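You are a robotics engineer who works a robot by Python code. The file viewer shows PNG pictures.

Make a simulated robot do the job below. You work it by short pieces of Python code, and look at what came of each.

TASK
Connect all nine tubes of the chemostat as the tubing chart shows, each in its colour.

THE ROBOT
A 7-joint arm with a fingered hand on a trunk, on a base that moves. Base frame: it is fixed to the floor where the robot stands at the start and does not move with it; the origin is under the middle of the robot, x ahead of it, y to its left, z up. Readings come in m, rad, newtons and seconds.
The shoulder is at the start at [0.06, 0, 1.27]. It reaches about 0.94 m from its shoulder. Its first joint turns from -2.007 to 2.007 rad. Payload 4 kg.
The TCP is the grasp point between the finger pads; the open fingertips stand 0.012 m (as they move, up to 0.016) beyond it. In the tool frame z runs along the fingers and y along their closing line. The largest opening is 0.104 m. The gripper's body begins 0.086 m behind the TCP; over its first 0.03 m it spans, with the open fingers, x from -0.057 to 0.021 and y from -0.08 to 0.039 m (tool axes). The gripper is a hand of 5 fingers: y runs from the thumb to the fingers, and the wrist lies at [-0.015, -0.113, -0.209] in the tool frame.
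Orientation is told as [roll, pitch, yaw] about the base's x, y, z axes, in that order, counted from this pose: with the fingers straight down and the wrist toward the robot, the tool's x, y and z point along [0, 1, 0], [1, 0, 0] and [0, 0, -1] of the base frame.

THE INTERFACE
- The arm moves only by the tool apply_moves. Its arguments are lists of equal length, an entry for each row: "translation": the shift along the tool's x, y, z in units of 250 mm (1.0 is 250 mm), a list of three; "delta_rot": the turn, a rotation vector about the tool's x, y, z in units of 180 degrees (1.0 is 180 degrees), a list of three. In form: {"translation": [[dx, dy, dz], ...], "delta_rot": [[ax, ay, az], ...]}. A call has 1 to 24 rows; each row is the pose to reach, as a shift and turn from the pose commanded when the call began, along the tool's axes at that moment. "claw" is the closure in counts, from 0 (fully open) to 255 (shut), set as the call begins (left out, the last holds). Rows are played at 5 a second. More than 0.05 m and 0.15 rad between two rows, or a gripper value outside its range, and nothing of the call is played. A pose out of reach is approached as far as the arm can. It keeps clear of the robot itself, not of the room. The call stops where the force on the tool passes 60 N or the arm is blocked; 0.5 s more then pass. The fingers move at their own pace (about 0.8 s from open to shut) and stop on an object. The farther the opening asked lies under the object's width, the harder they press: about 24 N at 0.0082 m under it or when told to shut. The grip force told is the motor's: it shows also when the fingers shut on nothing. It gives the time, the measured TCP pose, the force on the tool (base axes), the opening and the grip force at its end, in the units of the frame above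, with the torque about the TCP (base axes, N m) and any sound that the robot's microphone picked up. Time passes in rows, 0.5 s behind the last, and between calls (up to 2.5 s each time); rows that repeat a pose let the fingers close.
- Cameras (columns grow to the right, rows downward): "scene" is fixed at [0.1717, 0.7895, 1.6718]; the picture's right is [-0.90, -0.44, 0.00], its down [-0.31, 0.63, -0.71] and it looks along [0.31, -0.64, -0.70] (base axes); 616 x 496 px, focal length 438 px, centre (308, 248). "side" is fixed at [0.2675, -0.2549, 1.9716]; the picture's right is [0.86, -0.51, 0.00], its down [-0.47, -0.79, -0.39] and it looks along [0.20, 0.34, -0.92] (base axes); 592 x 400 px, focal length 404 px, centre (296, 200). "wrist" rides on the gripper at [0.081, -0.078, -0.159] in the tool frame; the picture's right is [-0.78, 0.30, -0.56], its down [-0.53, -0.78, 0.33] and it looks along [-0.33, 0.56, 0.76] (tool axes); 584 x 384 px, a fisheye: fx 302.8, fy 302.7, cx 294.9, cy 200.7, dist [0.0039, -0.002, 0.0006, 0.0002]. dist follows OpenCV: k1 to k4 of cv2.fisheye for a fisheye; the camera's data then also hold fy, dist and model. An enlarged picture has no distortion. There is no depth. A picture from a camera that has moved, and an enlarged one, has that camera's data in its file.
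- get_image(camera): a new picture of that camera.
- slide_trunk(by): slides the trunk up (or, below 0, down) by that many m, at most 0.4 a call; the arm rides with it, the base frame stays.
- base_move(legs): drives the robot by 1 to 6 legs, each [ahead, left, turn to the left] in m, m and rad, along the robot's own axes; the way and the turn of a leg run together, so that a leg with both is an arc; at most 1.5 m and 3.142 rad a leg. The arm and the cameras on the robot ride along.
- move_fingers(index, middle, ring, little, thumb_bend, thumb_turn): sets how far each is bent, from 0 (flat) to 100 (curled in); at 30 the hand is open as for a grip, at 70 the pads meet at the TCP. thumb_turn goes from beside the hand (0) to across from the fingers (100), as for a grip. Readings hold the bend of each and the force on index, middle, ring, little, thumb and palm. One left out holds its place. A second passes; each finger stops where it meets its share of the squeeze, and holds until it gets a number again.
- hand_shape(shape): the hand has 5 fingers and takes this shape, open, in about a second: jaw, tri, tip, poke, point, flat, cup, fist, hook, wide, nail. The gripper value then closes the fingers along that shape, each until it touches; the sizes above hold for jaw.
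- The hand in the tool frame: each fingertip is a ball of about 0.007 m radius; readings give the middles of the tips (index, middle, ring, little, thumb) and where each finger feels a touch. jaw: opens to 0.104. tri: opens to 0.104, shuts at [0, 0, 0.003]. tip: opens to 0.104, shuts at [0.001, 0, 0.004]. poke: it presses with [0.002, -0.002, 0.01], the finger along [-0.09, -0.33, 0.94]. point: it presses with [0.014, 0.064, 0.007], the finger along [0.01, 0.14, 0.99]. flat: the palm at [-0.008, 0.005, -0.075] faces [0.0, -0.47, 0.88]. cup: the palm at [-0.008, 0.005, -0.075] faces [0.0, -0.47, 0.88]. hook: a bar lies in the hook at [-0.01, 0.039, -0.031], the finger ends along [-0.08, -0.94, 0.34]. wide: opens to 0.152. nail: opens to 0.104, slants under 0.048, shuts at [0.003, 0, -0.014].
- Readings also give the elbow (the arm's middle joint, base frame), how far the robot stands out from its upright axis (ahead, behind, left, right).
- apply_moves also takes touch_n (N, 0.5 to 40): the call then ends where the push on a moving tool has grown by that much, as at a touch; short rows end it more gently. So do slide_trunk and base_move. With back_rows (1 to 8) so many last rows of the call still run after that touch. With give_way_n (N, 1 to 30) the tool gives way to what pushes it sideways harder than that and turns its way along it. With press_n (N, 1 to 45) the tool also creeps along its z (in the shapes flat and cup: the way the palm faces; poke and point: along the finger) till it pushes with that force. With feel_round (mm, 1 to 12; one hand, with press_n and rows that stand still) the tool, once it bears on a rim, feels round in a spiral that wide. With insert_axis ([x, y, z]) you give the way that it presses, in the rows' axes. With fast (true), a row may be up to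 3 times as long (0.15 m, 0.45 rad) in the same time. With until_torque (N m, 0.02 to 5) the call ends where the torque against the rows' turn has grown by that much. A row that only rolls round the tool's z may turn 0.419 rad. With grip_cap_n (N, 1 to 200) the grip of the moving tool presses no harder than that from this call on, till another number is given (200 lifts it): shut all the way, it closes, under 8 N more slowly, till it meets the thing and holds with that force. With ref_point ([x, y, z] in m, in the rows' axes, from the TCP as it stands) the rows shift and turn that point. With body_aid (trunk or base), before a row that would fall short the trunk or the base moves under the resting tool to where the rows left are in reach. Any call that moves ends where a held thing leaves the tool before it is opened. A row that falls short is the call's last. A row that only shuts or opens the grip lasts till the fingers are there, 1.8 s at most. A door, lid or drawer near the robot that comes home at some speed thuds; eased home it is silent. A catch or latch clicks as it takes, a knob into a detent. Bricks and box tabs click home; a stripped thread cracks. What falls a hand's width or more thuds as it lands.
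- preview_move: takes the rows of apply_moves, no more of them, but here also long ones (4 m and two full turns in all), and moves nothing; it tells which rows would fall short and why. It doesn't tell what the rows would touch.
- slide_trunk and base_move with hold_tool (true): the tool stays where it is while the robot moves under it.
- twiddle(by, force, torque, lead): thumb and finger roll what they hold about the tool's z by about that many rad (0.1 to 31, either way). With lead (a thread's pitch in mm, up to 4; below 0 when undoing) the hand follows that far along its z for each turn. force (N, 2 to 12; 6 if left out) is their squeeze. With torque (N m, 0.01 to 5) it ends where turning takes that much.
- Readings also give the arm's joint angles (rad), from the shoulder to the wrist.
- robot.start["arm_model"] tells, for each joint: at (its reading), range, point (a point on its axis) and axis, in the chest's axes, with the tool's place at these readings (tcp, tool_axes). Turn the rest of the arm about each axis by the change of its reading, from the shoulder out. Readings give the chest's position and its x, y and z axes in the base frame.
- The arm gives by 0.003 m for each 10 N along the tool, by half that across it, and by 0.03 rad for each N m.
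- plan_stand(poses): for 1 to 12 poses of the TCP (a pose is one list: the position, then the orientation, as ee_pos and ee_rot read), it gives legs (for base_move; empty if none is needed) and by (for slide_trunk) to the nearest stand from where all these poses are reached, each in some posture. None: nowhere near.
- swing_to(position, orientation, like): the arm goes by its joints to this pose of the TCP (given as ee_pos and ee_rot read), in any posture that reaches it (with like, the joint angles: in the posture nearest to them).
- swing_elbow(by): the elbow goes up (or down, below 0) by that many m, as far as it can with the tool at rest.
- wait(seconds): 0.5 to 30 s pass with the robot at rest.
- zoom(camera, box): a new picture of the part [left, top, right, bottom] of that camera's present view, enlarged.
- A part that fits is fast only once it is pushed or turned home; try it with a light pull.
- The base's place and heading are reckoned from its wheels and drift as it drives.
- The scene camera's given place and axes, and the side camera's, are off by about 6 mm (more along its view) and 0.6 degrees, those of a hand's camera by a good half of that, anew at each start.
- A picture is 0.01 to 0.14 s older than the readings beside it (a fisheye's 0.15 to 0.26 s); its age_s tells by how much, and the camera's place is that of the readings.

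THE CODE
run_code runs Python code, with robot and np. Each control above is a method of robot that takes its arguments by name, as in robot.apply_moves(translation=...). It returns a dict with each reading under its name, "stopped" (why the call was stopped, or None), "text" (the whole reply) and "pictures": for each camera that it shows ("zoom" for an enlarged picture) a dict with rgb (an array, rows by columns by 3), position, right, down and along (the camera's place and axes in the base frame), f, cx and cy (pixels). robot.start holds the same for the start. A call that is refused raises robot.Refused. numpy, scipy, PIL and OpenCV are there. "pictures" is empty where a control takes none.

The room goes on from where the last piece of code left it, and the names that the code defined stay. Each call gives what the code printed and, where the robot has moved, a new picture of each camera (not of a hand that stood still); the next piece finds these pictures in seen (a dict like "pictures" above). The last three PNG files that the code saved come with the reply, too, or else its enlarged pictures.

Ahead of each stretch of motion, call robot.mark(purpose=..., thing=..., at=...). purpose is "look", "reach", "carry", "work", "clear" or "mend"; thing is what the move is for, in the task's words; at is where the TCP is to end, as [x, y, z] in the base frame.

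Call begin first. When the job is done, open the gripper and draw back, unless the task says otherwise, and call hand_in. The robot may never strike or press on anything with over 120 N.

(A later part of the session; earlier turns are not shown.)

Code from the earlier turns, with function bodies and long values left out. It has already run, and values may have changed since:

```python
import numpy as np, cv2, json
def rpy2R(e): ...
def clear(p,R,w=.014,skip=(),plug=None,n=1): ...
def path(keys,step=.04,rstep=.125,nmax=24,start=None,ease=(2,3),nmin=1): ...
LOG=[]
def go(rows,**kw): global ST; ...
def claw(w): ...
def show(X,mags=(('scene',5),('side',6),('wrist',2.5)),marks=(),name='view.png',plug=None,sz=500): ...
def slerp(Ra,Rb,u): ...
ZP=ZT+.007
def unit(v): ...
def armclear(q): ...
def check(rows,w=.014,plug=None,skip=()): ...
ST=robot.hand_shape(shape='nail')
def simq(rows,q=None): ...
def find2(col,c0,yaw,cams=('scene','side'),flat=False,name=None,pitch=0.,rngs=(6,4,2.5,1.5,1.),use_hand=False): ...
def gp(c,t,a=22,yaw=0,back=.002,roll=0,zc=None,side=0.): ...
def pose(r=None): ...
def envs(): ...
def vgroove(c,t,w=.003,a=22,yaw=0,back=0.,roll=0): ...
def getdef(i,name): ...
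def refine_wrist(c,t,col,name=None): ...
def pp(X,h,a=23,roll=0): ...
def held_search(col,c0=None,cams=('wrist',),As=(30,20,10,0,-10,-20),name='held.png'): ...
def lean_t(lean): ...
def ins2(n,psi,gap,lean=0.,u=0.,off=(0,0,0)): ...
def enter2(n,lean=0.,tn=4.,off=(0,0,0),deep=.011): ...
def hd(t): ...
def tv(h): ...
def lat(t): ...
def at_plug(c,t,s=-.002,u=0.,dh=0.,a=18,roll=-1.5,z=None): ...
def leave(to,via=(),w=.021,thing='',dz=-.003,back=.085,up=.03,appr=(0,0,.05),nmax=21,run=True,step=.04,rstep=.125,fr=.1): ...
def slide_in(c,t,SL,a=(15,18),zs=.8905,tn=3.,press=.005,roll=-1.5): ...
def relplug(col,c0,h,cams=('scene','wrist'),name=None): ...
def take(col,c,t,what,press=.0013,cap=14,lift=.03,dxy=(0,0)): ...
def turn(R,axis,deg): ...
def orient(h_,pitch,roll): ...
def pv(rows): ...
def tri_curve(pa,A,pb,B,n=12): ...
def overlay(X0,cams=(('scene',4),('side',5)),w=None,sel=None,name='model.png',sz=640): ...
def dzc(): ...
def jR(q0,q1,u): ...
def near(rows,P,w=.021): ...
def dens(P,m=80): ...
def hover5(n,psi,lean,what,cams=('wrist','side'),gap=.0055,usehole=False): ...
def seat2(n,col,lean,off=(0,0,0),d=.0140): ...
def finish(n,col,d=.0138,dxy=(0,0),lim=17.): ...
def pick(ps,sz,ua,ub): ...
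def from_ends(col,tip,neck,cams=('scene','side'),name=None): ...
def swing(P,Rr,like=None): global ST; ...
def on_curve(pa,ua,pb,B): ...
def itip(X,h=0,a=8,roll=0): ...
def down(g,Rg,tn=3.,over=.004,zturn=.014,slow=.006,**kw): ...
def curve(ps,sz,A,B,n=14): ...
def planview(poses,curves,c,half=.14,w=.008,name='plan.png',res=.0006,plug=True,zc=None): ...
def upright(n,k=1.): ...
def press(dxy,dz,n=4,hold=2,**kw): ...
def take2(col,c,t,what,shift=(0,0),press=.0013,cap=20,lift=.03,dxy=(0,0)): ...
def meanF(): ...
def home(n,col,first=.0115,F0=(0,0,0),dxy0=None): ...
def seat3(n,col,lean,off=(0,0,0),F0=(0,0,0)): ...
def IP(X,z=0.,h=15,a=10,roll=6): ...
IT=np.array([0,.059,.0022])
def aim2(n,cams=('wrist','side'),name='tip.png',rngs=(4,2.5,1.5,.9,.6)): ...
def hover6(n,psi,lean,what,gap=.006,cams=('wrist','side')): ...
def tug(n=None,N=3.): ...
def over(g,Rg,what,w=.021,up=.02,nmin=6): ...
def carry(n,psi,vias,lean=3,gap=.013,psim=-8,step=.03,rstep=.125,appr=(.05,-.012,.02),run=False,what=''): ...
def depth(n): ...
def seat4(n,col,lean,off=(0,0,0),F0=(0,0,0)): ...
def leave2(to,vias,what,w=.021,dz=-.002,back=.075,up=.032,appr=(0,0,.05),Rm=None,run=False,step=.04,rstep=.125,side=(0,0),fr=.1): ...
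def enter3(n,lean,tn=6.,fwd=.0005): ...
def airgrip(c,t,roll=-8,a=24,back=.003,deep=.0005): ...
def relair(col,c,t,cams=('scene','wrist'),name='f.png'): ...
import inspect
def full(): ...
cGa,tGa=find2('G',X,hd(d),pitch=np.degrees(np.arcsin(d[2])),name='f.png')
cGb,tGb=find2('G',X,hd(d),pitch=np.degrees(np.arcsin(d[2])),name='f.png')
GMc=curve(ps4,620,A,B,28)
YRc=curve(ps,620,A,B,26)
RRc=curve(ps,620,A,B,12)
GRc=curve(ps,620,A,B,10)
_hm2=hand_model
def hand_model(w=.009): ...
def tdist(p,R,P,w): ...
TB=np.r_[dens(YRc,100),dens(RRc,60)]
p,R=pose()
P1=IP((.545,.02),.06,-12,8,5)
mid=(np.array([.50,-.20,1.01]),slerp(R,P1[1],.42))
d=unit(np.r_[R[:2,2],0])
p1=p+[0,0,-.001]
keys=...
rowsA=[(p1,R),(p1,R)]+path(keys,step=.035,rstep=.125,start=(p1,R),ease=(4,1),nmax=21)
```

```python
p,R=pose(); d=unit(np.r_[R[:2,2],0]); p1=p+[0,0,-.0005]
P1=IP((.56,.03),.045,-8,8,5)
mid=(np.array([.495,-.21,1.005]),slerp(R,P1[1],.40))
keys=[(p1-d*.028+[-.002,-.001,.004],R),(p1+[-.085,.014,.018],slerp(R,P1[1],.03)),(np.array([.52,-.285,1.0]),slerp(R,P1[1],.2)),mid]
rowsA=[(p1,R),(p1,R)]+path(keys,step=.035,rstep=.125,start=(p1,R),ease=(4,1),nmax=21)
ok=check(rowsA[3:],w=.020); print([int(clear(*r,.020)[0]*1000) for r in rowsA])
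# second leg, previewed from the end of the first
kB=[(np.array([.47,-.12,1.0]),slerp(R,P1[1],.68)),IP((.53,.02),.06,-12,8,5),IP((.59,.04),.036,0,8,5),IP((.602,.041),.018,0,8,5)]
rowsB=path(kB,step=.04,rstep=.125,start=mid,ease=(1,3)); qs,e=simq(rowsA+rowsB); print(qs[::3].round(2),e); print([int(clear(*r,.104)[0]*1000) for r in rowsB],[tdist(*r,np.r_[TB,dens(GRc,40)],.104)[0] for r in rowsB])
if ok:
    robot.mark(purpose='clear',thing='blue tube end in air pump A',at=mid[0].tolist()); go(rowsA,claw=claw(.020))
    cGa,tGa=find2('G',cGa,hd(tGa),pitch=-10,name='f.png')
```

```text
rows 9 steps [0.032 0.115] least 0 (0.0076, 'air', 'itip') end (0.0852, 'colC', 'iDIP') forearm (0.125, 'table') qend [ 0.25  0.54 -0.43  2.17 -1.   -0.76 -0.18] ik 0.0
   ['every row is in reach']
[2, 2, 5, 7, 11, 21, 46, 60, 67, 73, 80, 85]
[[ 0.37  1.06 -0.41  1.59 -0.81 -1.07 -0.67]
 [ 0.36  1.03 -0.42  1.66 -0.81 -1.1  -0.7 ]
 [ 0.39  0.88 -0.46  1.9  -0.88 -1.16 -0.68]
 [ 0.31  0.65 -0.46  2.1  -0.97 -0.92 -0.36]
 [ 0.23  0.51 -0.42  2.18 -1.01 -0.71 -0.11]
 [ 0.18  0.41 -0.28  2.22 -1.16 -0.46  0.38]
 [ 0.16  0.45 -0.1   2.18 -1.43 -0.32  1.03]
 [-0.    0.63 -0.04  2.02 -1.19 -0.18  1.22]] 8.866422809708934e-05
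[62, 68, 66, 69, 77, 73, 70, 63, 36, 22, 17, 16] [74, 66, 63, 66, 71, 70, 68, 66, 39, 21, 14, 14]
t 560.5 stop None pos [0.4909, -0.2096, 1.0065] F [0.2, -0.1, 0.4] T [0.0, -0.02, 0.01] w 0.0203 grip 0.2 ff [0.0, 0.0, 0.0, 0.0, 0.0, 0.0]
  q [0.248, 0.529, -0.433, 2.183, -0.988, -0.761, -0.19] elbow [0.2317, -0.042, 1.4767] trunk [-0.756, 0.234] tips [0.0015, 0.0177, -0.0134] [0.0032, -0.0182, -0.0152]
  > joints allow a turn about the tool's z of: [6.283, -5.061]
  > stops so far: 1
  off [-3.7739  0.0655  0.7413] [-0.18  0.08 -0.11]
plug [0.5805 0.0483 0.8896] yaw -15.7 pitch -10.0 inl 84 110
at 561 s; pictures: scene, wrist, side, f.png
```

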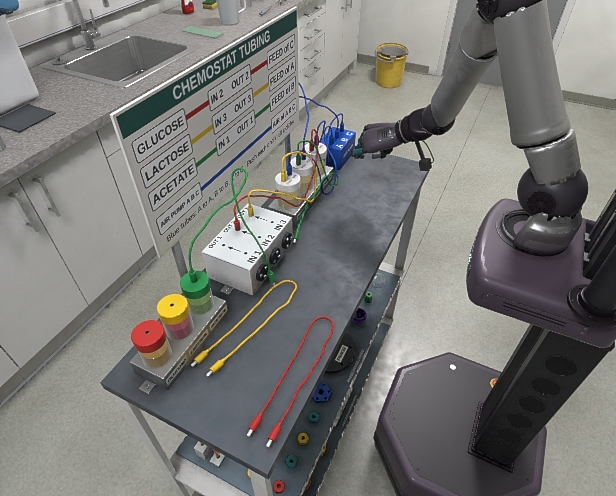

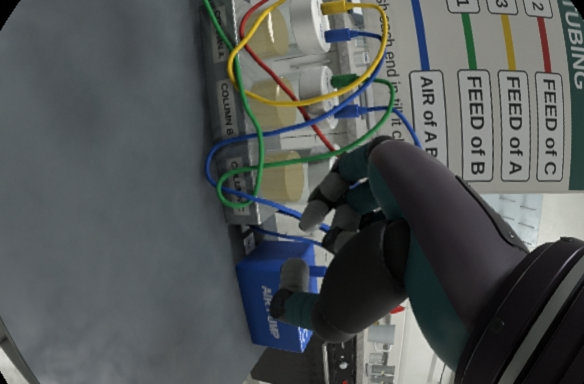

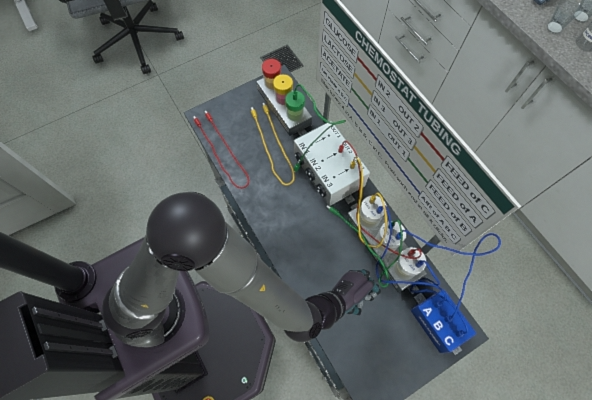

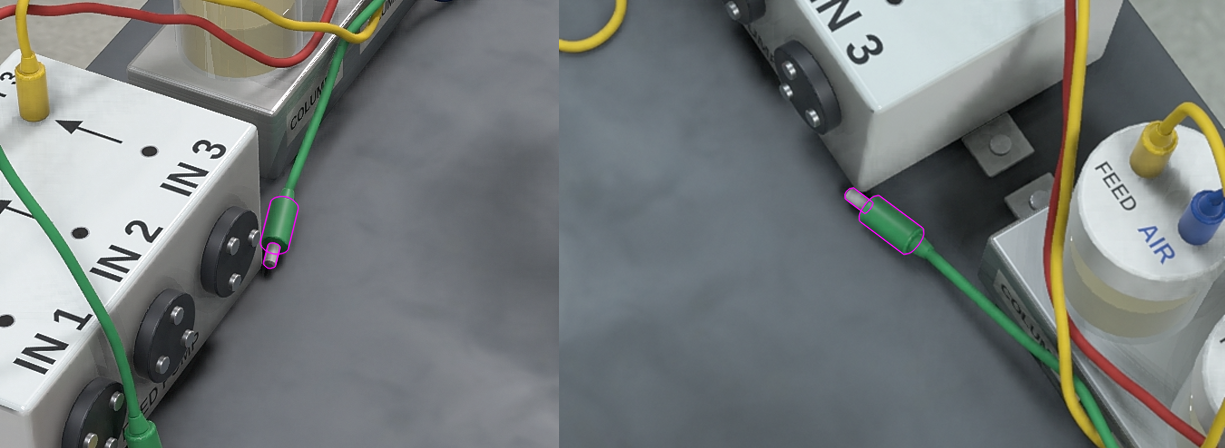

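```python
p,R=pose()
for h,a,rl in((0,8,5),(0,14,5),(0,20,5),(-10,8,4),(-15,6,4),(-15,10,3),(-25,-4,4),(15,20,5),(15,14,5),(0,14,12),(-8,12,3)):
    P1=IP((.56,.03),.045,h,a,rl)
    kB=[(np.array([.47,-.12,1.0]),slerp(R,P1[1],.45)),IP((.53,.02),.06,h-8,a,rl),IP((.59,.04),.036,h,a,rl),IP((.602,.041),.0,h,a,rl),IP((.602,.041),.0,h,a,rl),IP((.52,.015),0,h,a,rl)]
    rw=path(kB,step=.04,rstep=.125,ease=(1,3)); qs,e=simq(rw); E=IP((.602,.041),0,h,a,rl)
    print(h,a,rl,'min|q6|',np.abs(qs[:,5]).min().round(2),'maxdq',np.abs(np.diff(qs,axis=0)).max().round(2),'end',qs[-1].round(2),clear(*E,.104,skip=('table',)),tdist(*E,TB,.104))
```

```text
0 8 5 min|q6| 0.15 maxdq 0.22 end [-0.18  0.69 -0.3   2.21 -0.78 -0.44  0.87] (0.0151, 'rackC', 'iPIP') (27, 'rMCP')
0 14 5 min|q6| 0.27 maxdq 0.22 end [-0.02  0.7  -0.21  2.2  -0.91 -0.49  0.95] (0.0116, 'rackC', 'iPIP') (25, 'rMCP')
0 20 5 min|q6| 0.39 maxdq 0.2 end [ 0.09  0.72 -0.15  2.19 -1.03 -0.56  1.04] (0.0082, 'rackC', 'iPIP') (22, 'rMCP')
-10 8 4 min|q6| 0.28 maxdq 0.24 end [-0.    0.69 -0.2   2.18 -1.   -0.47  0.81] (0.0142, 'rackC', 'iPIP') (19, 'lMCP')
-15 6 4 min|q6| 0.31 maxdq 0.26 end [ 0.04  0.69 -0.17  2.16 -1.08 -0.46  0.78] (0.0118, 'colA', 'lMCP') (15, 'lMCP')
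-15 10 3 min|q6| 0.4 maxdq 0.23 end [ 0.1   0.71 -0.15  2.15 -1.17 -0.52  0.84] (0.0115, 'colA', 'lMCP') (13, 'lMCP')
-25 -4 4 min|q6| 0.26 maxdq 0.24 end [-0.05  0.69 -0.24  2.17 -1.   -0.45  0.51] (0.0096, 'colA', 'lMCP') (13, 'lMCP')
15 20 5 min|q6| 0.27 maxdq 0.18 end [-0.08  0.71 -0.19  2.26 -0.55 -0.53  0.94] (0.0105, 'rackC', 'iPIP') (34, 'iPIP')
15 14 5 min|q6| 0.18 maxdq 0.16 end [-0.19  0.69 -0.24  2.25 -0.42 -0.43  0.84] (0.0134, 'rackC', 'iPIP') (36, 'iPIP')
0 14 12 min|q6| 0.27 maxdq 0.34 end [ 0.09  0.66 -0.07  2.13 -1.35 -0.3   1.37] (0.0111, 'rackC', 'iPIP') (17, 'rMCP')
-8 12 3 min|q6| 0.35 maxdq 0.22 end [ 0.05  0.71 -0.18  2.18 -1.01 -0.53  0.85] (0.0121, 'rackC', 'iPIP') (20, 'lMCP')
at 561 s; pictures: none, as the robot has not moved
```

```python
p,R=pose(); h,a,rl=-8,13,4
I=lambda X,z,hh=h: IP(X,z,hh,a,rl)
P1=I((.56,.03),.045)
kB=[(np.array([.47,-.12,1.0]),slerp(R,P1[1],.5)),I((.54,.025),.06,h-6),I((.597,.04),.042),I((.6035,.041),.022)]
rowsB=path(kB,step=.044,rstep=.135,ease=(1,2))
rowsB+=[I((.6035,.041),.010),I((.6025,.041),.002),I((.597,.041),.0008),I((.585,.040),.0008),I((.568,.038),.0008,h-2),I((.550,.033),.0008,h-5),I((.534,.026),.0008,h-8),I((.522,.019),.0008,h-11),I((.517,.016),.001,h-12),I((.521,.018),.008,h-13),I((.523,.020),.025,h-15),I((.523,.021),.042,h-17)]
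ok=check(rowsB,w=.104); print([int(clear(*r,.104,skip=('table',))[0]*1000) for r in rowsB],[tdist(*r,TB,.104)[0] for r in rowsB]); print(simq(rowsB)[0][::3].round(2))
print(np.array([r[0]+r[1]@IT for r in rowsB]).round(3))
```

```text
rows 23 steps [0.039 0.122] least 13 (0.0037, 'table', 'itip') end (0.0449, 'table', 'itip') forearm (0.123, 'colA') qend [ 0.13  0.63 -0.19  2.06 -1.7  -0.63  1.24] ik 0.0001
   ['every row is in reach']
[64, 70, 67, 68, 73, 70, 64, 55, 28, 17, 15, 13, 11, 13, 19, 26, 38, 54, 68, 73, 69, 66, 65] [77, 69, 64, 65, 69, 68, 63, 60, 44, 31, 24, 20, 18, 23, 34, 47, 60, 70, 78, 81, 79, 80, 82]
[[ 0.24  0.51 -0.42  2.19 -1.02 -0.71 -0.11]
 [ 0.21  0.42 -0.28  2.2  -1.26 -0.49  0.48]
 [ 0.16  0.49 -0.15  2.14 -1.54 -0.44  1.14]
 [ 0.06  0.69 -0.07  1.95 -1.47 -0.36  1.41]
 [ 0.05  0.78 -0.07  1.92 -1.3  -0.37  1.23]
 [ 0.05  0.75 -0.11  2.02 -1.22 -0.43  1.1 ]
 [ 0.14  0.73 -0.15  2.09 -1.4  -0.57  1.02]
 [ 0.14  0.67 -0.17  2.07 -1.6  -0.6   1.16]]
[[ 0.539 -0.167  1.008]
 [ 0.536 -0.147  1.006]
 [ 0.533 -0.126  1.003]
 [ 0.531 -0.104  0.998]
 [ 0.531 -0.079  0.991]
 [ 0.532 -0.051  0.982]
 [ 0.536 -0.018  0.968]
 [ 0.547  0.015  0.953]
 [ 0.576  0.035  0.939]
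 [ 0.597  0.04   0.924]
 [ 0.604  0.041  0.912]
 [ 0.604  0.041  0.9  ]
 [ 0.602  0.041  0.892]
 [ 0.597  0.041  0.891]
 [ 0.585  0.04   0.891]
 [ 0.568  0.038  0.891]
 [ 0.55   0.033  0.891]
 [ 0.534  0.026  0.891]
 [ 0.522  0.019  0.891]
 [ 0.517  0.016  0.892]
 [ 0.521  0.018  0.898]
 [ 0.523  0.02   0.916]
 [ 0.523  0.021  0.932]]
at 561 s; pictures: scene, wrist, side
```

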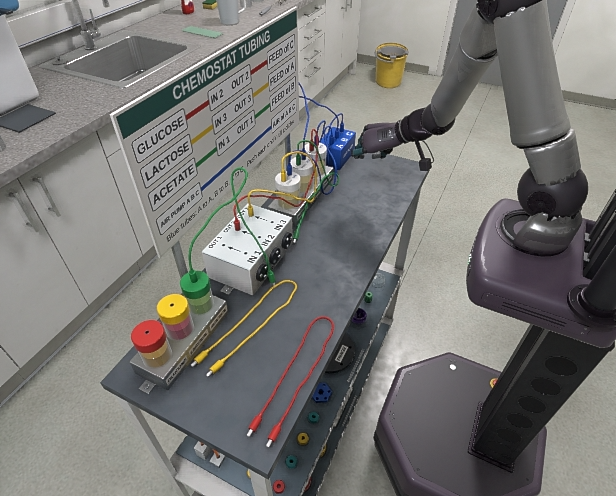

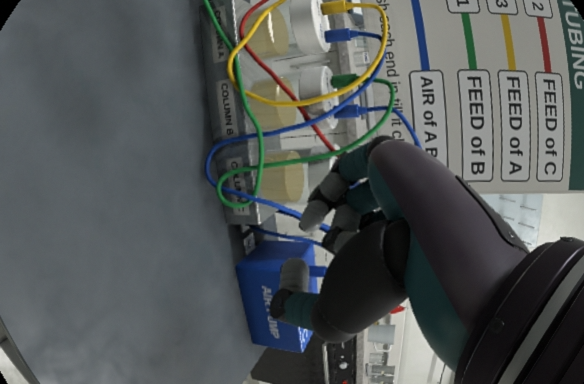

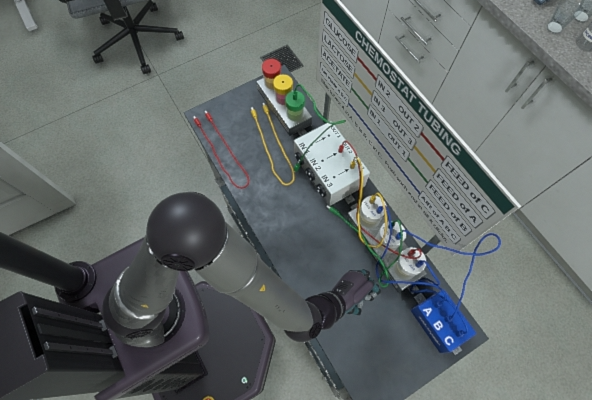

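```python
rowsB2=rowsB[:11]+[I((.604,.041),.015),I((.6035,.041),.007)]+rowsB[12:]
print(len(rowsB2))
robot.mark(purpose='reach',thing='free green end from FEED B: draw it away from the pump',at=rowsB2[19][0].tolist()); go(rowsB2,claw=0)
ps=show(np.array([.53,.01,.90]),mags=(('scene',4.5),('side',4.5),('wrist',2)),sz=480)
```

```text
24
t 565.8 stop None pos [0.4726, -0.0045, 0.9376] F [0.1, 0.3, 0.1] T [0.02, 0.0, -0.01] w 0.0995 grip 0.1 ff [0.1, 0.0, 0.0, 0.0, 0.0, 0.0]
  q [0.119, 0.634, -0.195, 2.058, -1.681, -0.623, 1.222] elbow [0.2645, -0.0223, 1.4567] trunk [-0.756, 0.234] tips [0.0003, 0.0584, 0.0019] [-0.0003, -0.0601, 0.0017]
  > joints allow a turn about the tool's z of: [4.189, -5.411]
  > stops so far: 1
  off [ 1.8365 -0.533  -1.9059] [-0.2  -0.21 -0.26]
at 566 s; pictures: scene, wrist, side, view.png
```

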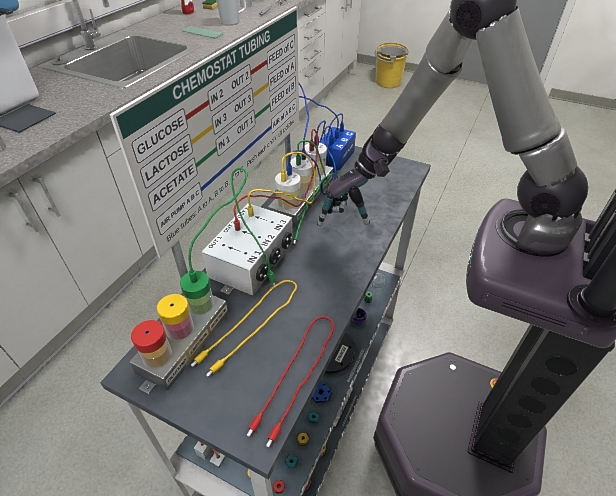

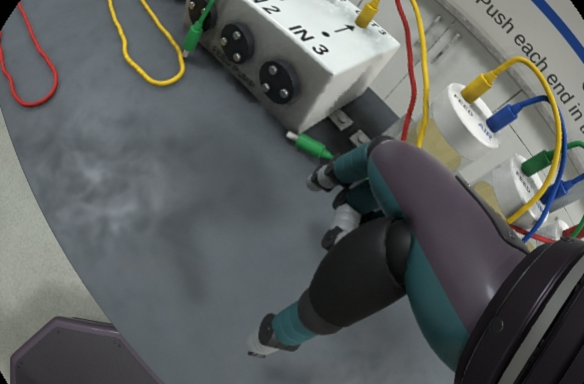

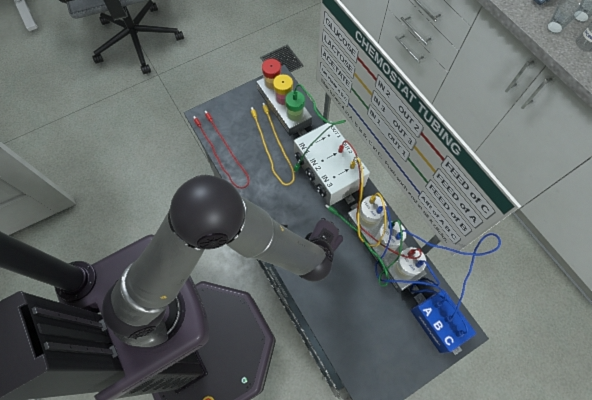

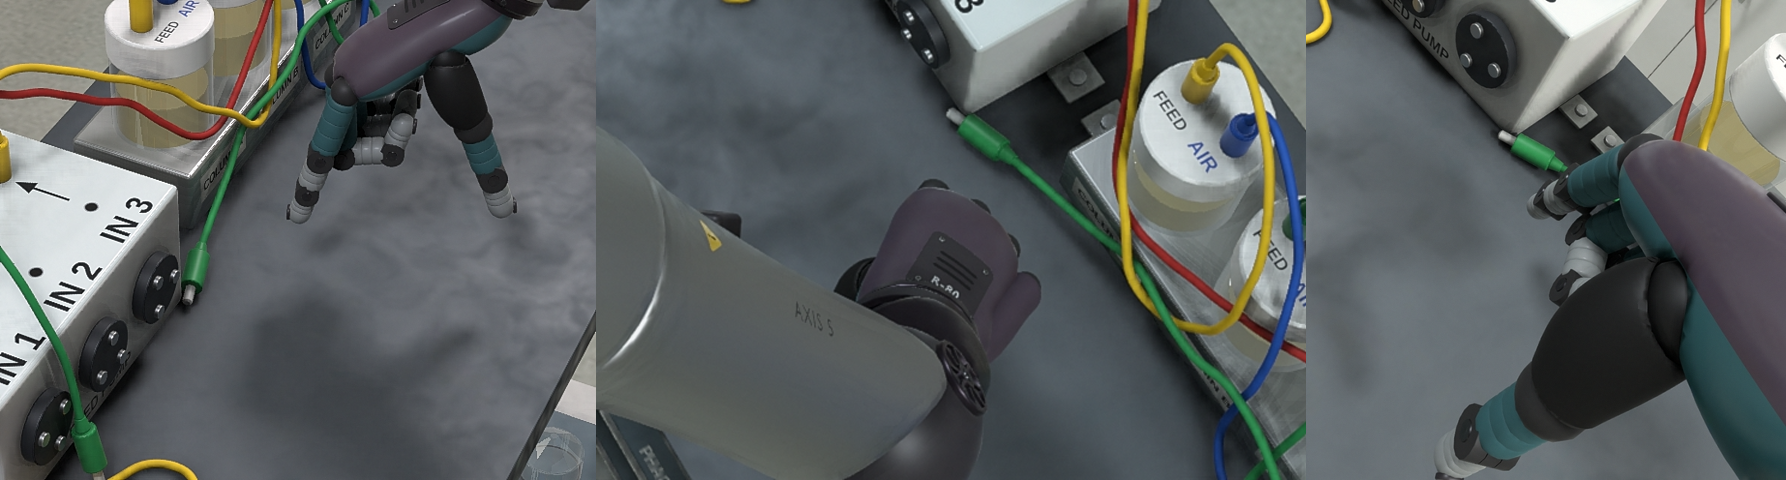

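```python
c,t=find2('G',cGa,hd(tGa),pitch=-10,cams=('scene','side','wrist'),name='f.png'); print((c-cGa)*1000)
print(ST['text'])
for i in (92,93,117,118,131,132,133,len(LOG)-1):
    r=LOG[i]; R_=rpy2R(r['ee_rot']); print(i,round(r['time']),(np.array(r['ee_pos'])+R_@np.array(r['fingertips'][0])).round(4),R_[:,2].round(2),R_[:,1].round(2))
ps=show(np.array([.585,.02,.90]),mags=(('scene',6),('side',6),('wrist',4)),sz=480)
```

```text
plug [0.5777 0.0538 0.8911] yaw -16.4 pitch -8.7 inl 126 152
[-2.7711  5.4656  1.4971]
time: 565.8
ee_pos: [0.4726, -0.0045, 0.9376]
ee_rot: [0.222, 0.067, 0.432]
contact_force: [0.1, 0.3, 0.1]
torque: [0.02, 0.0, -0.01]
width: 0.0995
grasp_force: 0.1
shape: nail
bend: [30.0, 93.0, 95.0, 96.0, 33.0, 97.0]
finger forces: [0.1, 0.0, 0.0, 0.0, 0.0, 0.0]
fingertips: [[0.0003, 0.0584, 0.0019], [-0.009, -0.0035, -0.0472], [-0.0255, -0.007, -0.0552], [-0.0358, -0.0088, -0.0617], [-0.0003, -0.0601, 0.0017]]
joint angles: [0.119, 0.634, -0.195, 2.058, -1.681, -0.623, 1.222]
elbow: [0.2645, -0.0223, 1.4567]
joints allow a turn about the tool's z of: [4.189, -5.411]
trunk travel left (down, up): [-0.756, 0.234]
robot x, y, heading: [-0.0033, 0.0017, 0.003]
stands out: [0.535, 0.276, 0.276, 0.276]
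chest position: [0.0009, -0.0, 1.1744]
chest axes: [[1.0, 0.0, -0.0013], [0.0, 1.0, -0.0004], [0.0013, 0.0004, 1.0]]
stops so far: 1
92 283 [ 0.5854 -0.126   0.9219] [-0.    0.14 -0.99] [ 1.  0. -0.]
93 287 [ 0.5366 -0.1161  0.9017] [-0.05  0.14 -0.99] [ 1.    0.   -0.05]
117 356 [ 0.5496 -0.1696  0.9053] [-0.06  0.2  -0.98] [ 0.96 -0.26 -0.11]
118 362 [ 0.5544 -0.1774  0.9178] [-0.08  0.27 -0.96] [ 0.96 -0.25 -0.15]
131 409 [ 0.3937 -0.0362  0.9056] [-0.23  0.16 -0.96] [ 0.9   0.42 -0.15]
132 418 [ 0.4131 -0.1058  0.9072] [-0.26  0.09 -0.96] [ 0.76  0.63 -0.15]
133 431 [ 0.433  -0.0763  0.9168] [-0.27  0.12 -0.96] [ 0.66  0.74 -0.1 ]
174 566 [0.5251 0.0205 0.9319] [-0.15  0.17 -0.97] [ 0.91  0.42 -0.07]
at 566 s; pictures: f.png, view.png
```

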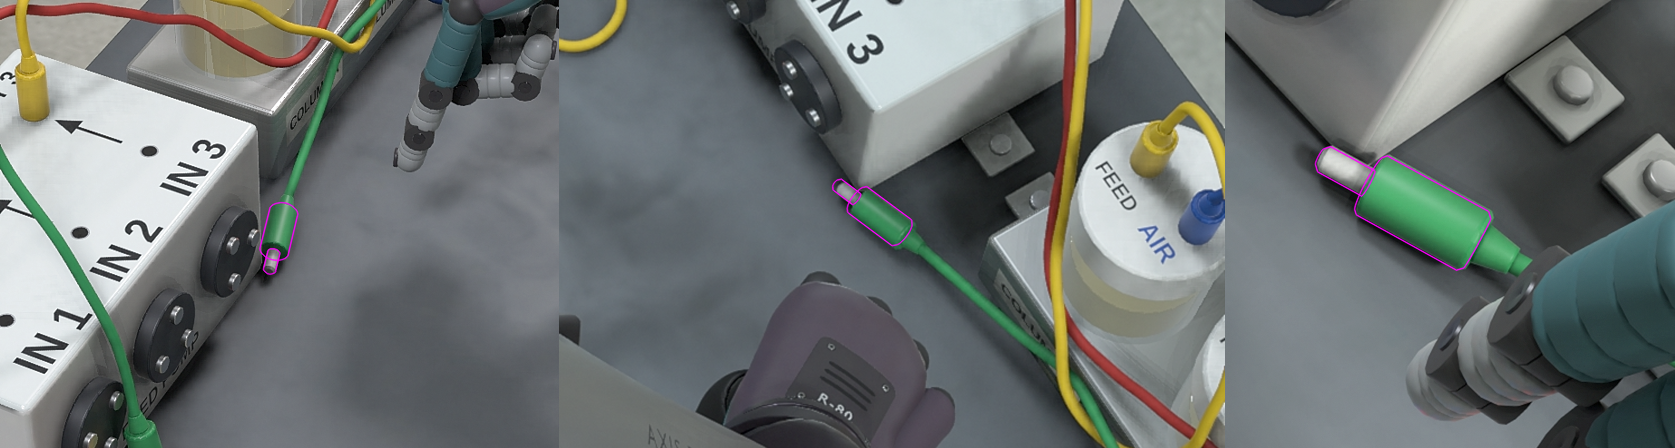

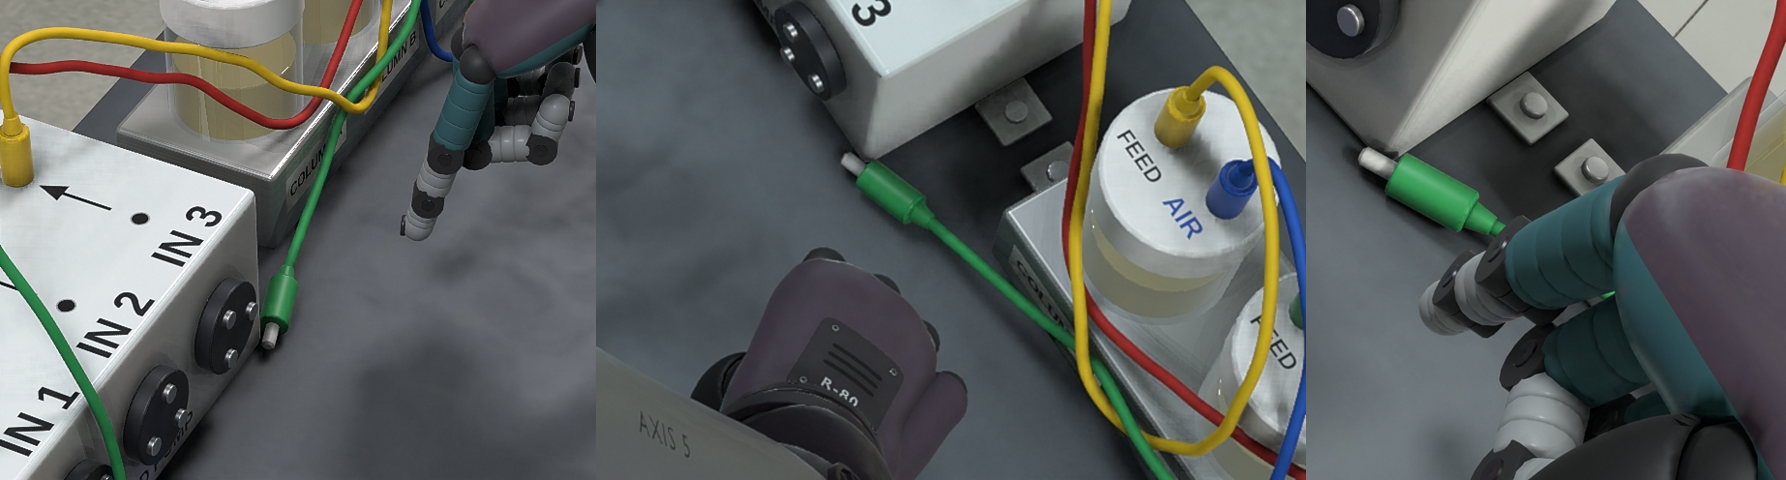

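```python
cGa,tGa=c,t
GRt=dens(np.array([cGa-.026*tGa,cGa-.06*tGa+[0,0,.002],[.595,-.03,.915],[.593,-.05,.928],[.59,-.075,.938]]),40)
for yaw in(0,8,16,22):
  for a in(12,18,24):
    for rl in(-10,-4,4,10):
        g_,R_=gp(cGa,tGa,a=a,yaw=yaw,back=.004,roll=rl); cl=clear(g_,R_,.021,n=3)
        if cl[0][0]>0.001: print(yaw,a,rl,cl,'YR',tdist(g_,R_,TB,.021),'G',tdist(g_,R_,GRt,.021))
```

```text
at 566 s; pictures: none, as the robot has not moved
```

```python
for dx in(0,-.01,-.02,-.03):
  for yaw in(0,10,18):
    for a in(14,22):
        g_,R_=gp(cGa+[dx,0,0],tGa,a=a,yaw=yaw,back=.004,roll=0); cl=clear(g_,R_,.021,n=3)
        print(dx,yaw,a,[(round(x[0]*1000),x[1],x[2]) for x in cl],'YR',tdist(g_,R_,TB,.021),'G',tdist(g_,R_,GRt+[dx*.5,0,0],.021))
nm,X,r=hand_model(.021); print([(n,(x*1000).round(0).tolist(),round(rr*1000)) for n,x,rr in zip(nm,X,r) if n[0] in 'it'])
for i,r in enumerate(LOG):
    if .024<r['width']<.09: print(i,round(r['time']),r['shape'],round(r['width'],4),(np.array(r['fingertips'])[[0,4]]*1000).round(0).tolist(),r['bend'])
```

```text
0 0 14 [(-11, 'rackC', 'lPIP'), (-4, 'colA', 'lMCP'), (-3, 'pump', 'iPIP')] YR (-3, 'lMCP') G (8, 'mDIP')
0 0 22 [(-17, 'rackC', 'lPIP'), (-12, 'colA', 'lMCP'), (0, 'pump', 'iPIP')] YR (-8, 'lMCP') G (4, 'rDIP')
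0 10 14 [(-11, 'pump', 'iPIP'), (-11, 'rackC', 'lPIP'), (-2, 'colA', 'lMCP')] YR (-7, 'lMCP') G (9, 'mDIP')
0 10 22 [(-16, 'rackC', 'lPIP'), (-11, 'colA', 'lMCP'), (-9, 'pump', 'iPIP')] YR (-13, 'palm') G (5, 'rDIP')
0 18 14 [(-18, 'pump', 'iPIP'), (-9, 'rackC', 'lDIP'), (2, 'colA', 'palm')] YR (-9, 'lMCP') G (10, 'mDIP')
0 18 22 [(-15, 'pump', 'iPIP'), (-12, 'rackC', 'lDIP'), (-9, 'colA', 'palm')] YR (-14, 'palm') G (7, 'rDIP')
-0.01 0 14 [(-6, 'rackC', 'lPIP'), (-3, 'pump', 'iPIP'), (3, 'colA', 'lMCP')] YR (4, 'lMCP') G (8, 'rPIP')
-0.01 0 22 [(-10, 'rackC', 'lMCP'), (-4, 'colA', 'lMCP'), (0, 'pump', 'iPIP')] YR (0, 'lMCP') G (2, 'lPIP')
-0.01 10 14 [(-11, 'pump', 'iPIP'), (-11, 'rackC', 'lPIP'), (3, 'colA', 'lMCP')] YR (2, 'lMCP') G (9, 'rDIP')
-0.01 10 22 [(-15, 'rackC', 'lPIP'), (-9, 'pump', 'iPIP'), (-6, 'colA', 'lMCP')] YR (-7, 'lMCP') G (4, 'rDIP')
-0.01 18 14 [(-18, 'pump', 'iPIP'), (-8, 'rackC', 'lPIP'), (3, 'table', 'itip')] YR (-1, 'lMCP') G (10, 'rDIP')
-0.01 18 22 [(-15, 'pump', 'iPIP'), (-11, 'rackC', 'lPIP'), (-3, 'colA', 'lMCP')] YR (-8, 'lMCP') G (6, 'rDIP')
-0.02 0 14 [(-3, 'pump', 'iPIP'), (3, 'table', 'itip'), (4, 'rackC', 'lPIP')] YR (11, 'lMCP') G (7, 'rPIP')
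-0.02 0 22 [(0, 'pump', 'iPIP'), (0, 'rackC', 'rMCP'), (3, 'table', 'itip')] YR (6, 'lMCP') G (2, 'rPIP')
-0.02 10 14 [(-11, 'pump', 'iPIP'), (-4, 'rackC', 'lPIP'), (3, 'table', 'itip')] YR (10, 'lMCP') G (9, 'rPIP')
-0.02 10 22 [(-9, 'pump', 'iPIP'), (-8, 'rackC', 'lMCP'), (1, 'colA', 'lMCP')] YR (2, 'lMCP') G (5, 'rPIP')
-0.02 18 14 [(-18, 'pump', 'iPIP'), (-6, 'rackC', 'lPIP'), (3, 'table', 'itip')] YR (8, 'lMCP') G (9, 'rDIP')
-0.02 18 22 [(-15, 'pump', 'iPIP'), (-10, 'rackC', 'lMCP'), (2, 'colA', 'lMCP')] YR (-1, 'lMCP') G (5, 'rDIP')
-0.03 0 14 [(-3, 'pump', 'iPIP'), (3, 'table', 'itip'), (13, 'rackC', 'lMCP')] YR (19, 'lMCP') G (7, 'rPIP')
-0.03 0 22 [(0, 'pump', 'iPIP'), (3, 'table', 'itip'), (9, 'rackC', 'rMCP')] YR (14, 'lMCP') G (1, 'lPIP')
-0.03 10 14 [(-11, 'pump', 'iPIP'), (3, 'table', 'itip'), (6, 'rackC', 'lMCP')] YR (17, 'lMCP') G (8, 'rPIP')
-0.03 10 22 [(-9, 'pump', 'iPIP'), (2, 'rackC', 'lMCP'), (3, 'table', 'itip')] YR (11, 'lMCP') G (3, 'rPIP')
-0.03 18 14 [(-18, 'pump', 'iPIP'), (1, 'rackC', 'lPIP'), (2, 'rollers', 'iPIP')] YR (17, 'lMCP') G (10, 'rPIP')
-0.03 18 22 [(-15, 'pump', 'iPIP'), (-4, 'rackC', 'lMCP'), (3, 'table', 'itip')] YR (8, 'lMCP') G (5, 'lDIP')
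[('itip', [2.0, 17.0, -14.0], 7), ('itip', [3.0, 26.0, -15.0], 8), ('iDIP', [3.0, 35.0, -16.0], 8), ('iDIP', [4.0, 42.0, -26.0], 8), ('iPIP', [4.0, 48.0, -35.0], 9), ('iPIP', [4.0, 44.0, -43.0], 10), ('iPIP', [5.0, 40.0, -51.0], 10), ('iPIP', [5.0, 36.0, -59.0], 11), ('iPIP', [6.0, 32.0, -67.0], 11), ('iMCP', [6.0, 28.0, -75.0], 12), ('ttip', [2.0, -18.0, -15.0], 8), ('ttip', [3.0, -26.0, -18.0], 8), ('ttip', [3.0, -33.0, -20.0], 9), ('tIP', [3.0, -41.0, -23.0], 10), ('tIP', [4.0, -43.0, -32.0], 10), ('tIP', [6.0, -46.0, -41.0], 11), ('tIP', [7.0, -48.0, -51.0], 11), ('tMCP', [8.0, -50.0, -60.0], 12), ('tMCP', [7.0, -45.0, -67.0], 14), ('tMCP', [7.0, -40.0, -74.0], 15), ('tMCP', [6.0, -35.0, -81.0], 16), ('tbase', [5.0, -30.0, -88.0], 18)]
0 4 tip 0.0287 [[0.0, 20.0, 5.0], [-0.0, -22.0, 3.0]] [60.0, 93.0, 95.0, 96.0, 59.0, 100.0]
1 7 tip 0.0287 [[0.0, 20.0, 5.0], [-0.0, -22.0, 3.0]] [60.0, 93.0, 95.0, 96.0, 58.0, 100.0]
5 20 nail 0.0268 [[2.0, 20.0, -14.0], [2.0, -21.0, -15.0]] [71.0, 93.0, 95.0, 96.0, 50.0, 100.0]
6 21 nail 0.0268 [[1.0, 21.0, -13.0], [2.0, -21.0, -15.0]] [71.0, 93.0, 95.0, 96.0, 50.0, 100.0]
38 139 nail 0.0248 [[3.0, 20.0, -14.0], [2.0, -20.0, -16.0]] [71.0, 93.0, 95.0, 96.0, 50.0, 100.0]
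49 167 nail 0.0245 [[1.0, 20.0, -14.0], [2.0, -20.0, -14.0]] [71.0, 93.0, 95.0, 96.0, 50.0, 100.0]
107 321 nail 0.0292 [[2.0, 22.0, -14.0], [1.0, -21.0, -15.0]] [70.0, 93.0, 95.0, 96.0, 50.0, 100.0]
108 324 nail 0.0288 [[2.0, 22.0, -14.0], [1.0, -21.0, -15.0]] [70.0, 93.0, 95.0, 96.0, 50.0, 100.0]
155 511 nail 0.0246 [[2.0, 20.0, -14.0], [2.0, -19.0, -15.0]] [71.0, 93.0, 95.0, 96.0, 50.0, 100.0]
156 513 nail 0.0246 [[2.0, 20.0, -14.0], [2.0, -19.0, -15.0]] [71.0, 93.0, 95.0, 96.0, 50.0, 100.0]
at 566 s; pictures: none, as the robot has not moved
```

```python
res=[]
for w in(.021,.032,.044):
  for yaw in(-8,-14,-20,-26):
    for a in(12,18,24):
      for rl in(-8,-3,3,8):
        g_,R_=gp(cGa,tGa,a=a,yaw=yaw,back=.004,roll=rl,side=-(w-.021)/2); 
        ct=[x for x in clear(g_,R_,w,n=9) if x[1]=='table'][0]
        cl=clear(g_,R_,w,n=2,skip=('table',))
        res.append((cl[0][0],w,yaw,a,rl,[(round(x[0]*1000),x[1],x[2]) for x in cl],(round(ct[0]*1000),ct[2]),'YR',tdist(g_,R_,TB,w),'G',tdist(g_,R_,GRt,w)))
for w in(.021,.032,.044):
    for r in sorted([r for r in res if r[1]==w and r[6][0]>=0],key=lambda r:-r[0])[:9]: print(r[1:])
```

```text
(0.021, -26, 12, -8, [(1, 'rackC', 'rPIP'), (5, 'pump', 'palm')], (2, 'ttip'), 'YR', (20, 'lMCP'), 'G', (8, 'rPIP'))
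(0.021, -26, 18, -8, [(1, 'rackC', 'rPIP'), (13, 'pump', 'palm')], (2, 'ttip'), 'YR', (17, 'lMCP'), 'G', (4, 'rPIP'))
(0.021, -26, 24, -8, [(1, 'rackC', 'rPIP'), (15, 'pump', 'itip')], (2, 'ttip'), 'YR', (14, 'lMCP'), 'G', (0, 'rPIP'))
(0.021, -26, 24, -3, [(0, 'rackC', 'rMCP'), (11, 'colA', 'rMCP')], (3, 'ttip'), 'YR', (10, 'lMCP'), 'G', (-2, 'rPIP'))
(0.021, -26, 12, -3, [(-1, 'rackC', 'rMCP'), (6, 'pump', 'palm')], (3, 'ttip'), 'YR', (15, 'lMCP'), 'G', (6, 'rPIP'))
(0.021, -26, 18, -3, [(-1, 'rackC', 'rMCP'), (13, 'colA', 'palm')], (3, 'ttip'), 'YR', (12, 'lMCP'), 'G', (2, 'rPIP'))
(0.021, -20, 12, -8, [(-2, 'rackC', 'rPIP'), (5, 'pump', 'palm')], (2, 'ttip'), 'YR', (14, 'lMCP'), 'G', (9, 'rPIP'))
(0.021, -20, 18, -8, [(-3, 'rackC', 'rPIP'), (12, 'colA', 'lMCP')], (2, 'ttip'), 'YR', (11, 'lMCP'), 'G', (5, 'lPIP'))
(0.021, -26, 18, 3, [(-3, 'rackC', 'rMCP'), (7, 'colA', 'palm')], (2, 'itip'), 'YR', (7, 'lMCP'), 'G', (0, 'rPIP'))
(0.032, -26, 18, -8, [(6, 'rackC', 'rPIP'), (12, 'pump', 'palm')], (0, 'ttip'), 'YR', (22, 'lMCP'), 'G', (4, 'rPIP'))
(0.032, -26, 24, -8, [(6, 'rackC', 'mMCP'), (15, 'pump', 'itip')], (0, 'ttip'), 'YR', (19, 'lMCP'), 'G', (0, 'rPIP'))
(0.032, -26, 18, -3, [(5, 'rackC', 'rMCP'), (13, 'pump', 'palm')], (2, 'ttip'), 'YR', (17, 'lMCP'), 'G', (2, 'rPIP'))
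(0.032, -26, 12, -3, [(5, 'rackC', 'rMCP'), (5, 'pump', 'palm')], (2, 'ttip'), 'YR', (20, 'lMCP'), 'G', (6, 'rPIP'))
(0.032, -26, 12, -8, [(4, 'pump', 'palm'), (7, 'rackC', 'rPIP')], (0, 'ttip'), 'YR', (25, 'lMCP'), 'G', (7, 'rPIP'))
(0.032, -26, 24, -3, [(4, 'rackC', 'mMCP'), (15, 'pump', 'itip')], (2, 'ttip'), 'YR', (15, 'lMCP'), 'G', (-2, 'rPIP'))
(0.032, -20, 12, -8, [(3, 'rackC', 'rPIP'), (4, 'pump', 'palm')], (0, 'ttip'), 'YR', (20, 'lMCP'), 'G', (7, 'rPIP'))
(0.032, -20, 18, -8, [(2, 'rackC', 'rPIP'), (12, 'pump', 'palm')], (0, 'ttip'), 'YR', (16, 'lMCP'), 'G', (3, 'rPIP'))
(0.032, -26, 18, 3, [(2, 'rackC', 'rMCP'), (13, 'colA', 'palm')], (2, 'itip'), 'YR', (12, 'palm'), 'G', (0, 'rPIP'))
(0.044, -26, 18, -3, [(11, 'rackC', 'rMCP'), (12, 'pump', 'palm')], (2, 'ttip'), 'YR', (23, 'lMCP'), 'G', (4, 'rPIP'))
(0.044, -26, 24, -3, [(9, 'rackC', 'mMCP'), (15, 'pump', 'itip')], (2, 'ttip'), 'YR', (21, 'lMCP'), 'G', (1, 'rPIP'))
(0.044, -26, 18, 3, [(8, 'rackC', 'mMCP'), (13, 'pump', 'palm')], (2, 'itip'), 'YR', (18, 'palm'), 'G', (2, 'rPIP'))
(0.044, -20, 18, -3, [(6, 'rackC', 'rMCP'), (12, 'pump', 'palm')], (2, 'ttip'), 'YR', (17, 'lMCP'), 'G', (2, 'rPIP'))
(0.044, -20, 24, -3, [(6, 'rackC', 'rMCP'), (13, 'pump', 'itip')], (2, 'ttip'), 'YR', (14, 'lMCP'), 'G', (-1, 'rPIP'))
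(0.044, -26, 12, 3, [(6, 'pump', 'palm'), (8, 'rackC', 'rMCP')], (2, 'itip'), 'YR', (19, 'lMCP'), 'G', (5, 'rPIP'))
(0.044, -26, 12, 8, [(5, 'rackC', 'rMCP'), (7, 'pump', 'palm')], (0, 'iDIP'), 'YR', (14, 'palm'), 'G', (4, 'rPIP'))
(0.044, -26, 24, 3, [(5, 'rackC', 'mMCP'), (15, 'pump', 'itip')], (2, 'itip'), 'YR', (16, 'palm'), 'G', (-1, 'rPIP'))
(0.044, -26, 18, 8, [(5, 'rackC', 'rMCP'), (14, 'colA', 'palm')], (0, 'iDIP'), 'YR', (13, 'palm'), 'G', (1, 'rPIP'))
at 566 s; pictures: none, as the robot has not moved
```

```python
cGb,tGb=find2('G',cGb,hd(tGb),pitch=np.degrees(np.arcsin(tGb[2])),cams=('scene','side'))
for a in(16,20,24):
  for rl in(-28,-24,-20,-16):
    g_,R_=airgrip(cGb,tGb,roll=rl,a=a,back=.003,deep=0); print(a,rl,R_[:,2].round(2),[(round(x[0]*1000,1),x[1],x[2]) for x in clear(g_,R_,.022,n=3)],tdist(g_,R_,dens(GMc[:8],40),.022))
g,Rg=airgrip(cGb,tGb,roll=-20,a=21,back=.003,deep=0); hov=g-.022*Rg[:,2]
p,R=pose()
rows=path([(np.array([.47,.05,.975]),slerp(R,Rg,.35)),(np.array([.475,.17,.985]),slerp(R,Rg,.85)),(g-.06*Rg[:,2],Rg),(hov,Rg)],step=.03,rstep=.11,ease=(2,3)); rows+=[rows[-1]]
check(rows,w=.022); print(simq(rows)[0][::2].round(2)); print([int(clear(*r,.022)[0]*1000) for r in rows]); print(near(rows,dens(GMc,80),.022))
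```

```text
plug [0.5568 0.2165 0.905 ] yaw -76.0 pitch -74.7 inl 66 87
16 -28 [ 0.83  0.26 -0.49] [(-3.0, 'rollers', 'tIP'), (-2.0, 'table', 'cam'), (8.0, 'pump', 'tIP')] (7, 'mDIP')
16 -24 [ 0.85  0.19 -0.5 ] [(-1.3, 'rollers', 'ttip'), (0.7, 'table', 'cam'), (9.7, 'pump', 'ttip')] (7, 'mDIP')
16 -20 [ 0.85  0.13 -0.5 ] [(-0.1, 'rollers', 'ttip'), (3.4, 'table', 'cam'), (10.9, 'pump', 'ttip')] (7, 'mDIP')
16 -16 [ 0.86  0.06 -0.51] [(1.1, 'rollers', 'ttip'), (5.8, 'table', 'cam'), (12.1, 'pump', 'ttip')] (7, 'mDIP')
20 -28 [ 0.8   0.26 -0.55] [(-3.2, 'rollers', 'tIP'), (7.8, 'pump', 'tIP'), (10.0, 'table', 'cam')] (6, 'rDIP')
20 -24 [ 0.81  0.19 -0.56] [(-1.3, 'rollers', 'ttip'), (9.7, 'pump', 'ttip'), (12.8, 'table', 'cam')] (6, 'mDIP')
20 -20 [ 0.82  0.13 -0.56] [(-0.1, 'rollers', 'ttip'), (10.9, 'pump', 'ttip'), (15.4, 'table', 'cam')] (6, 'mDIP')
20 -16 [ 0.82  0.06 -0.57] [(1.1, 'rollers', 'ttip'), (10.9, 'pump', 'lPIP'), (17.9, 'table', 'cam')] (6, 'mDIP')
24 -28 [ 0.75  0.25 -0.61] [(-3.5, 'rollers', 'tIP'), (7.5, 'pump', 'tIP'), (16.6, 'table', 'tIP')] (3, 'rDIP')
24 -24 [ 0.77  0.19 -0.61] [(-1.3, 'rollers', 'ttip'), (8.9, 'pump', 'lPIP'), (17.3, 'table', 'tIP')] (3, 'rDIP')
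24 -20 [ 0.77  0.13 -0.62] [(-0.1, 'rollers', 'ttip'), (7.9, 'pump', 'lPIP'), (17.8, 'table', 'ttip')] (3, 'rDIP')
24 -16 [ 0.78  0.07 -0.62] [(0.3, 'rollers', 'rPIP'), (6.8, 'pump', 'lPIP'), (18.1, 'table', 'ttip')] (4, 'rDIP')
rows 20 steps [0.03  0.109] least 18 (0.0177, 'rollers', 'ttip') end (0.0177, 'rollers', 'ttip') forearm (0.096, 'table') qend [-0.31  0.95 -0.11  2.   -0.71 -1.05 -0.88] ik 0.0001
   ['every row is in reach']
[[ 0.12  0.62 -0.19  2.07 -1.66 -0.62  1.17]
 [ 0.11  0.57 -0.14  2.14 -1.51 -0.59  0.89]
 [ 0.08  0.52 -0.11  2.21 -1.31 -0.61  0.54]
 [ 0.01  0.5  -0.1   2.27 -1.12 -0.66  0.21]
 [-0.07  0.5  -0.11  2.31 -0.96 -0.74 -0.09]
 [-0.15  0.53 -0.11  2.33 -0.83 -0.83 -0.36]
 [-0.23  0.6  -0.11  2.32 -0.75 -0.93 -0.6 ]
 [-0.3   0.74 -0.11  2.23 -0.7  -1.03 -0.81]
 [-0.32  0.89 -0.11  2.08 -0.7  -1.06 -0.89]
 [-0.31  0.95 -0.11  2.   -0.71 -1.05 -0.88]]
[65, 65, 64, 67, 73, 76, 81, 86, 90, 94, 96, 97, 95, 88, 72, 51, 35, 23, 17, 17]
[(0, 190, 'iPIP'), (1, 182, 'iPIP'), (2, 170, 'iPIP'), (3, 159, 'iPIP'), (4, 148, 'iPIP'), (5, 139, 'iPIP'), (6, 132, 'iPIP'), (7, 125, 'iPIP'), (8, 120, 'iPIP'), (9, 114, 'iDIP'), (10, 109, 'iDIP'), (11, 104, 'iDIP'), (12, 99, 'iDIP'), (13, 92, 'itip'), (14, 76, 'itip'), (15, 55, 'itip'), (16, 38, 'itip'), (17, 26, 'ttip'), (18, 21, 'ttip'), (19, 21, 'ttip')]
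at 566 s; pictures: scene, wrist, side, 1951_zoom.png, 1952_zoom.png
```

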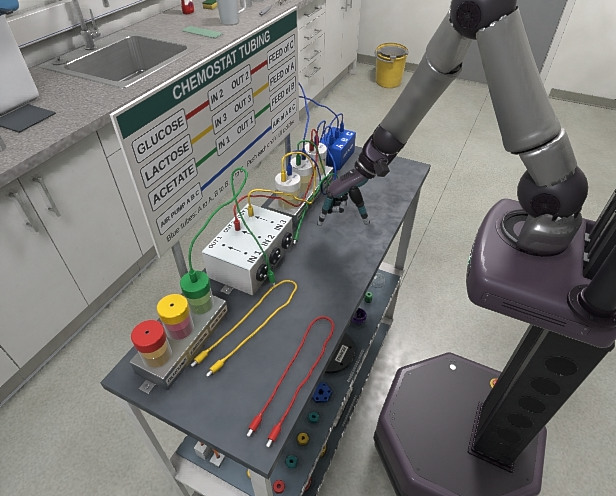

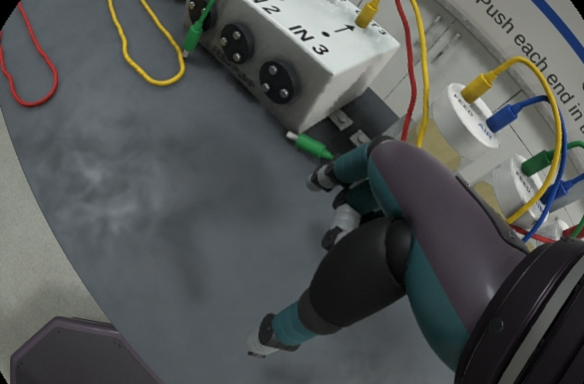

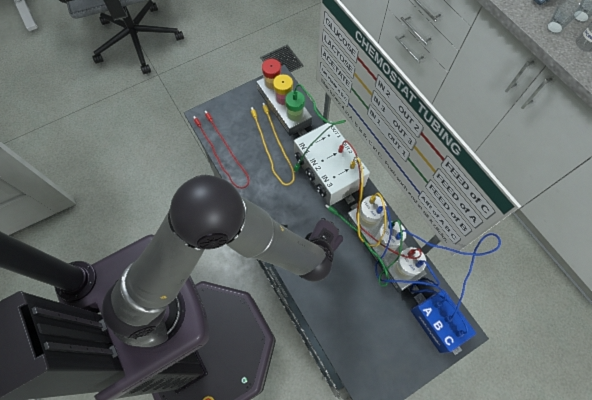

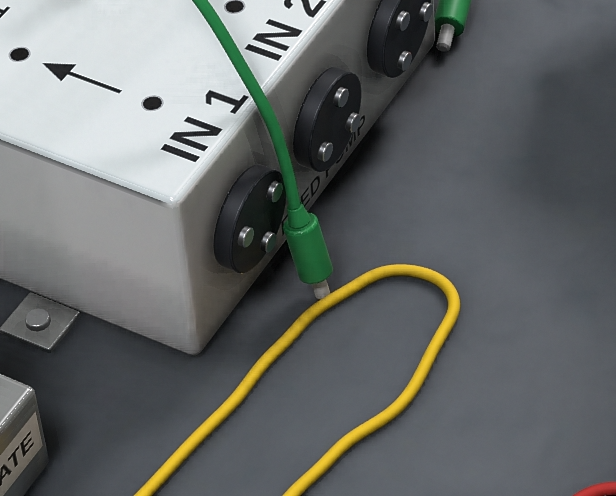

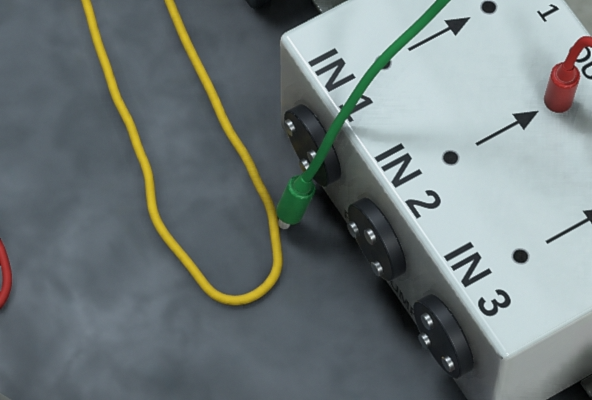

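```python
robot.mark(purpose='reach',thing='free end of the green tube from ACETATE',at=g.tolist()); go(rows,claw=claw(.024))
c,t=relair('G',cGb,tGb,cams=('scene','side','wrist'))
c2,t2=refine_wrist(c,t,'G')
ps=show(cGb,mags=(('scene',6),('side',6),('wrist',2.5)),sz=480)
```

```text
t 570.0 stop None pos [0.5534, 0.2167, 0.9137] F [0.7, -0.5, -1.2] T [0.0, 0.0, -0.02] w 0.0245 grip 0.1 ff [0.0, 0.0, 0.0, 0.0, 0.0, 0.0]
  q [-0.312, 0.944, -0.106, 2.007, -0.712, -1.052, -0.878] elbow [0.3284, 0.0903, 1.3803] trunk [-0.756, 0.234] tips [0.0021, 0.0196, -0.0137] [0.002, -0.0202, -0.0154]
  > joints allow a turn about the tool's z of: [4.189, -3.665]
  > stops so far: 1
  off [-0.2717  0.2476 -0.0484] [ 0.07  0.43 -0.  ]
plug [0.5578 0.2177 0.9037] yaw -54.5 pitch -78.7 inl 87 123
plug in tool mm [ 3.2  0.8 25.5] a,side (np.float64(27.3), np.float64(2.1))
wrist says [-2.1 -2.7 -0.7] heading -16.7 inl 60 70
at 570 s; pictures: scene, wrist, side, f.png, view.png
```

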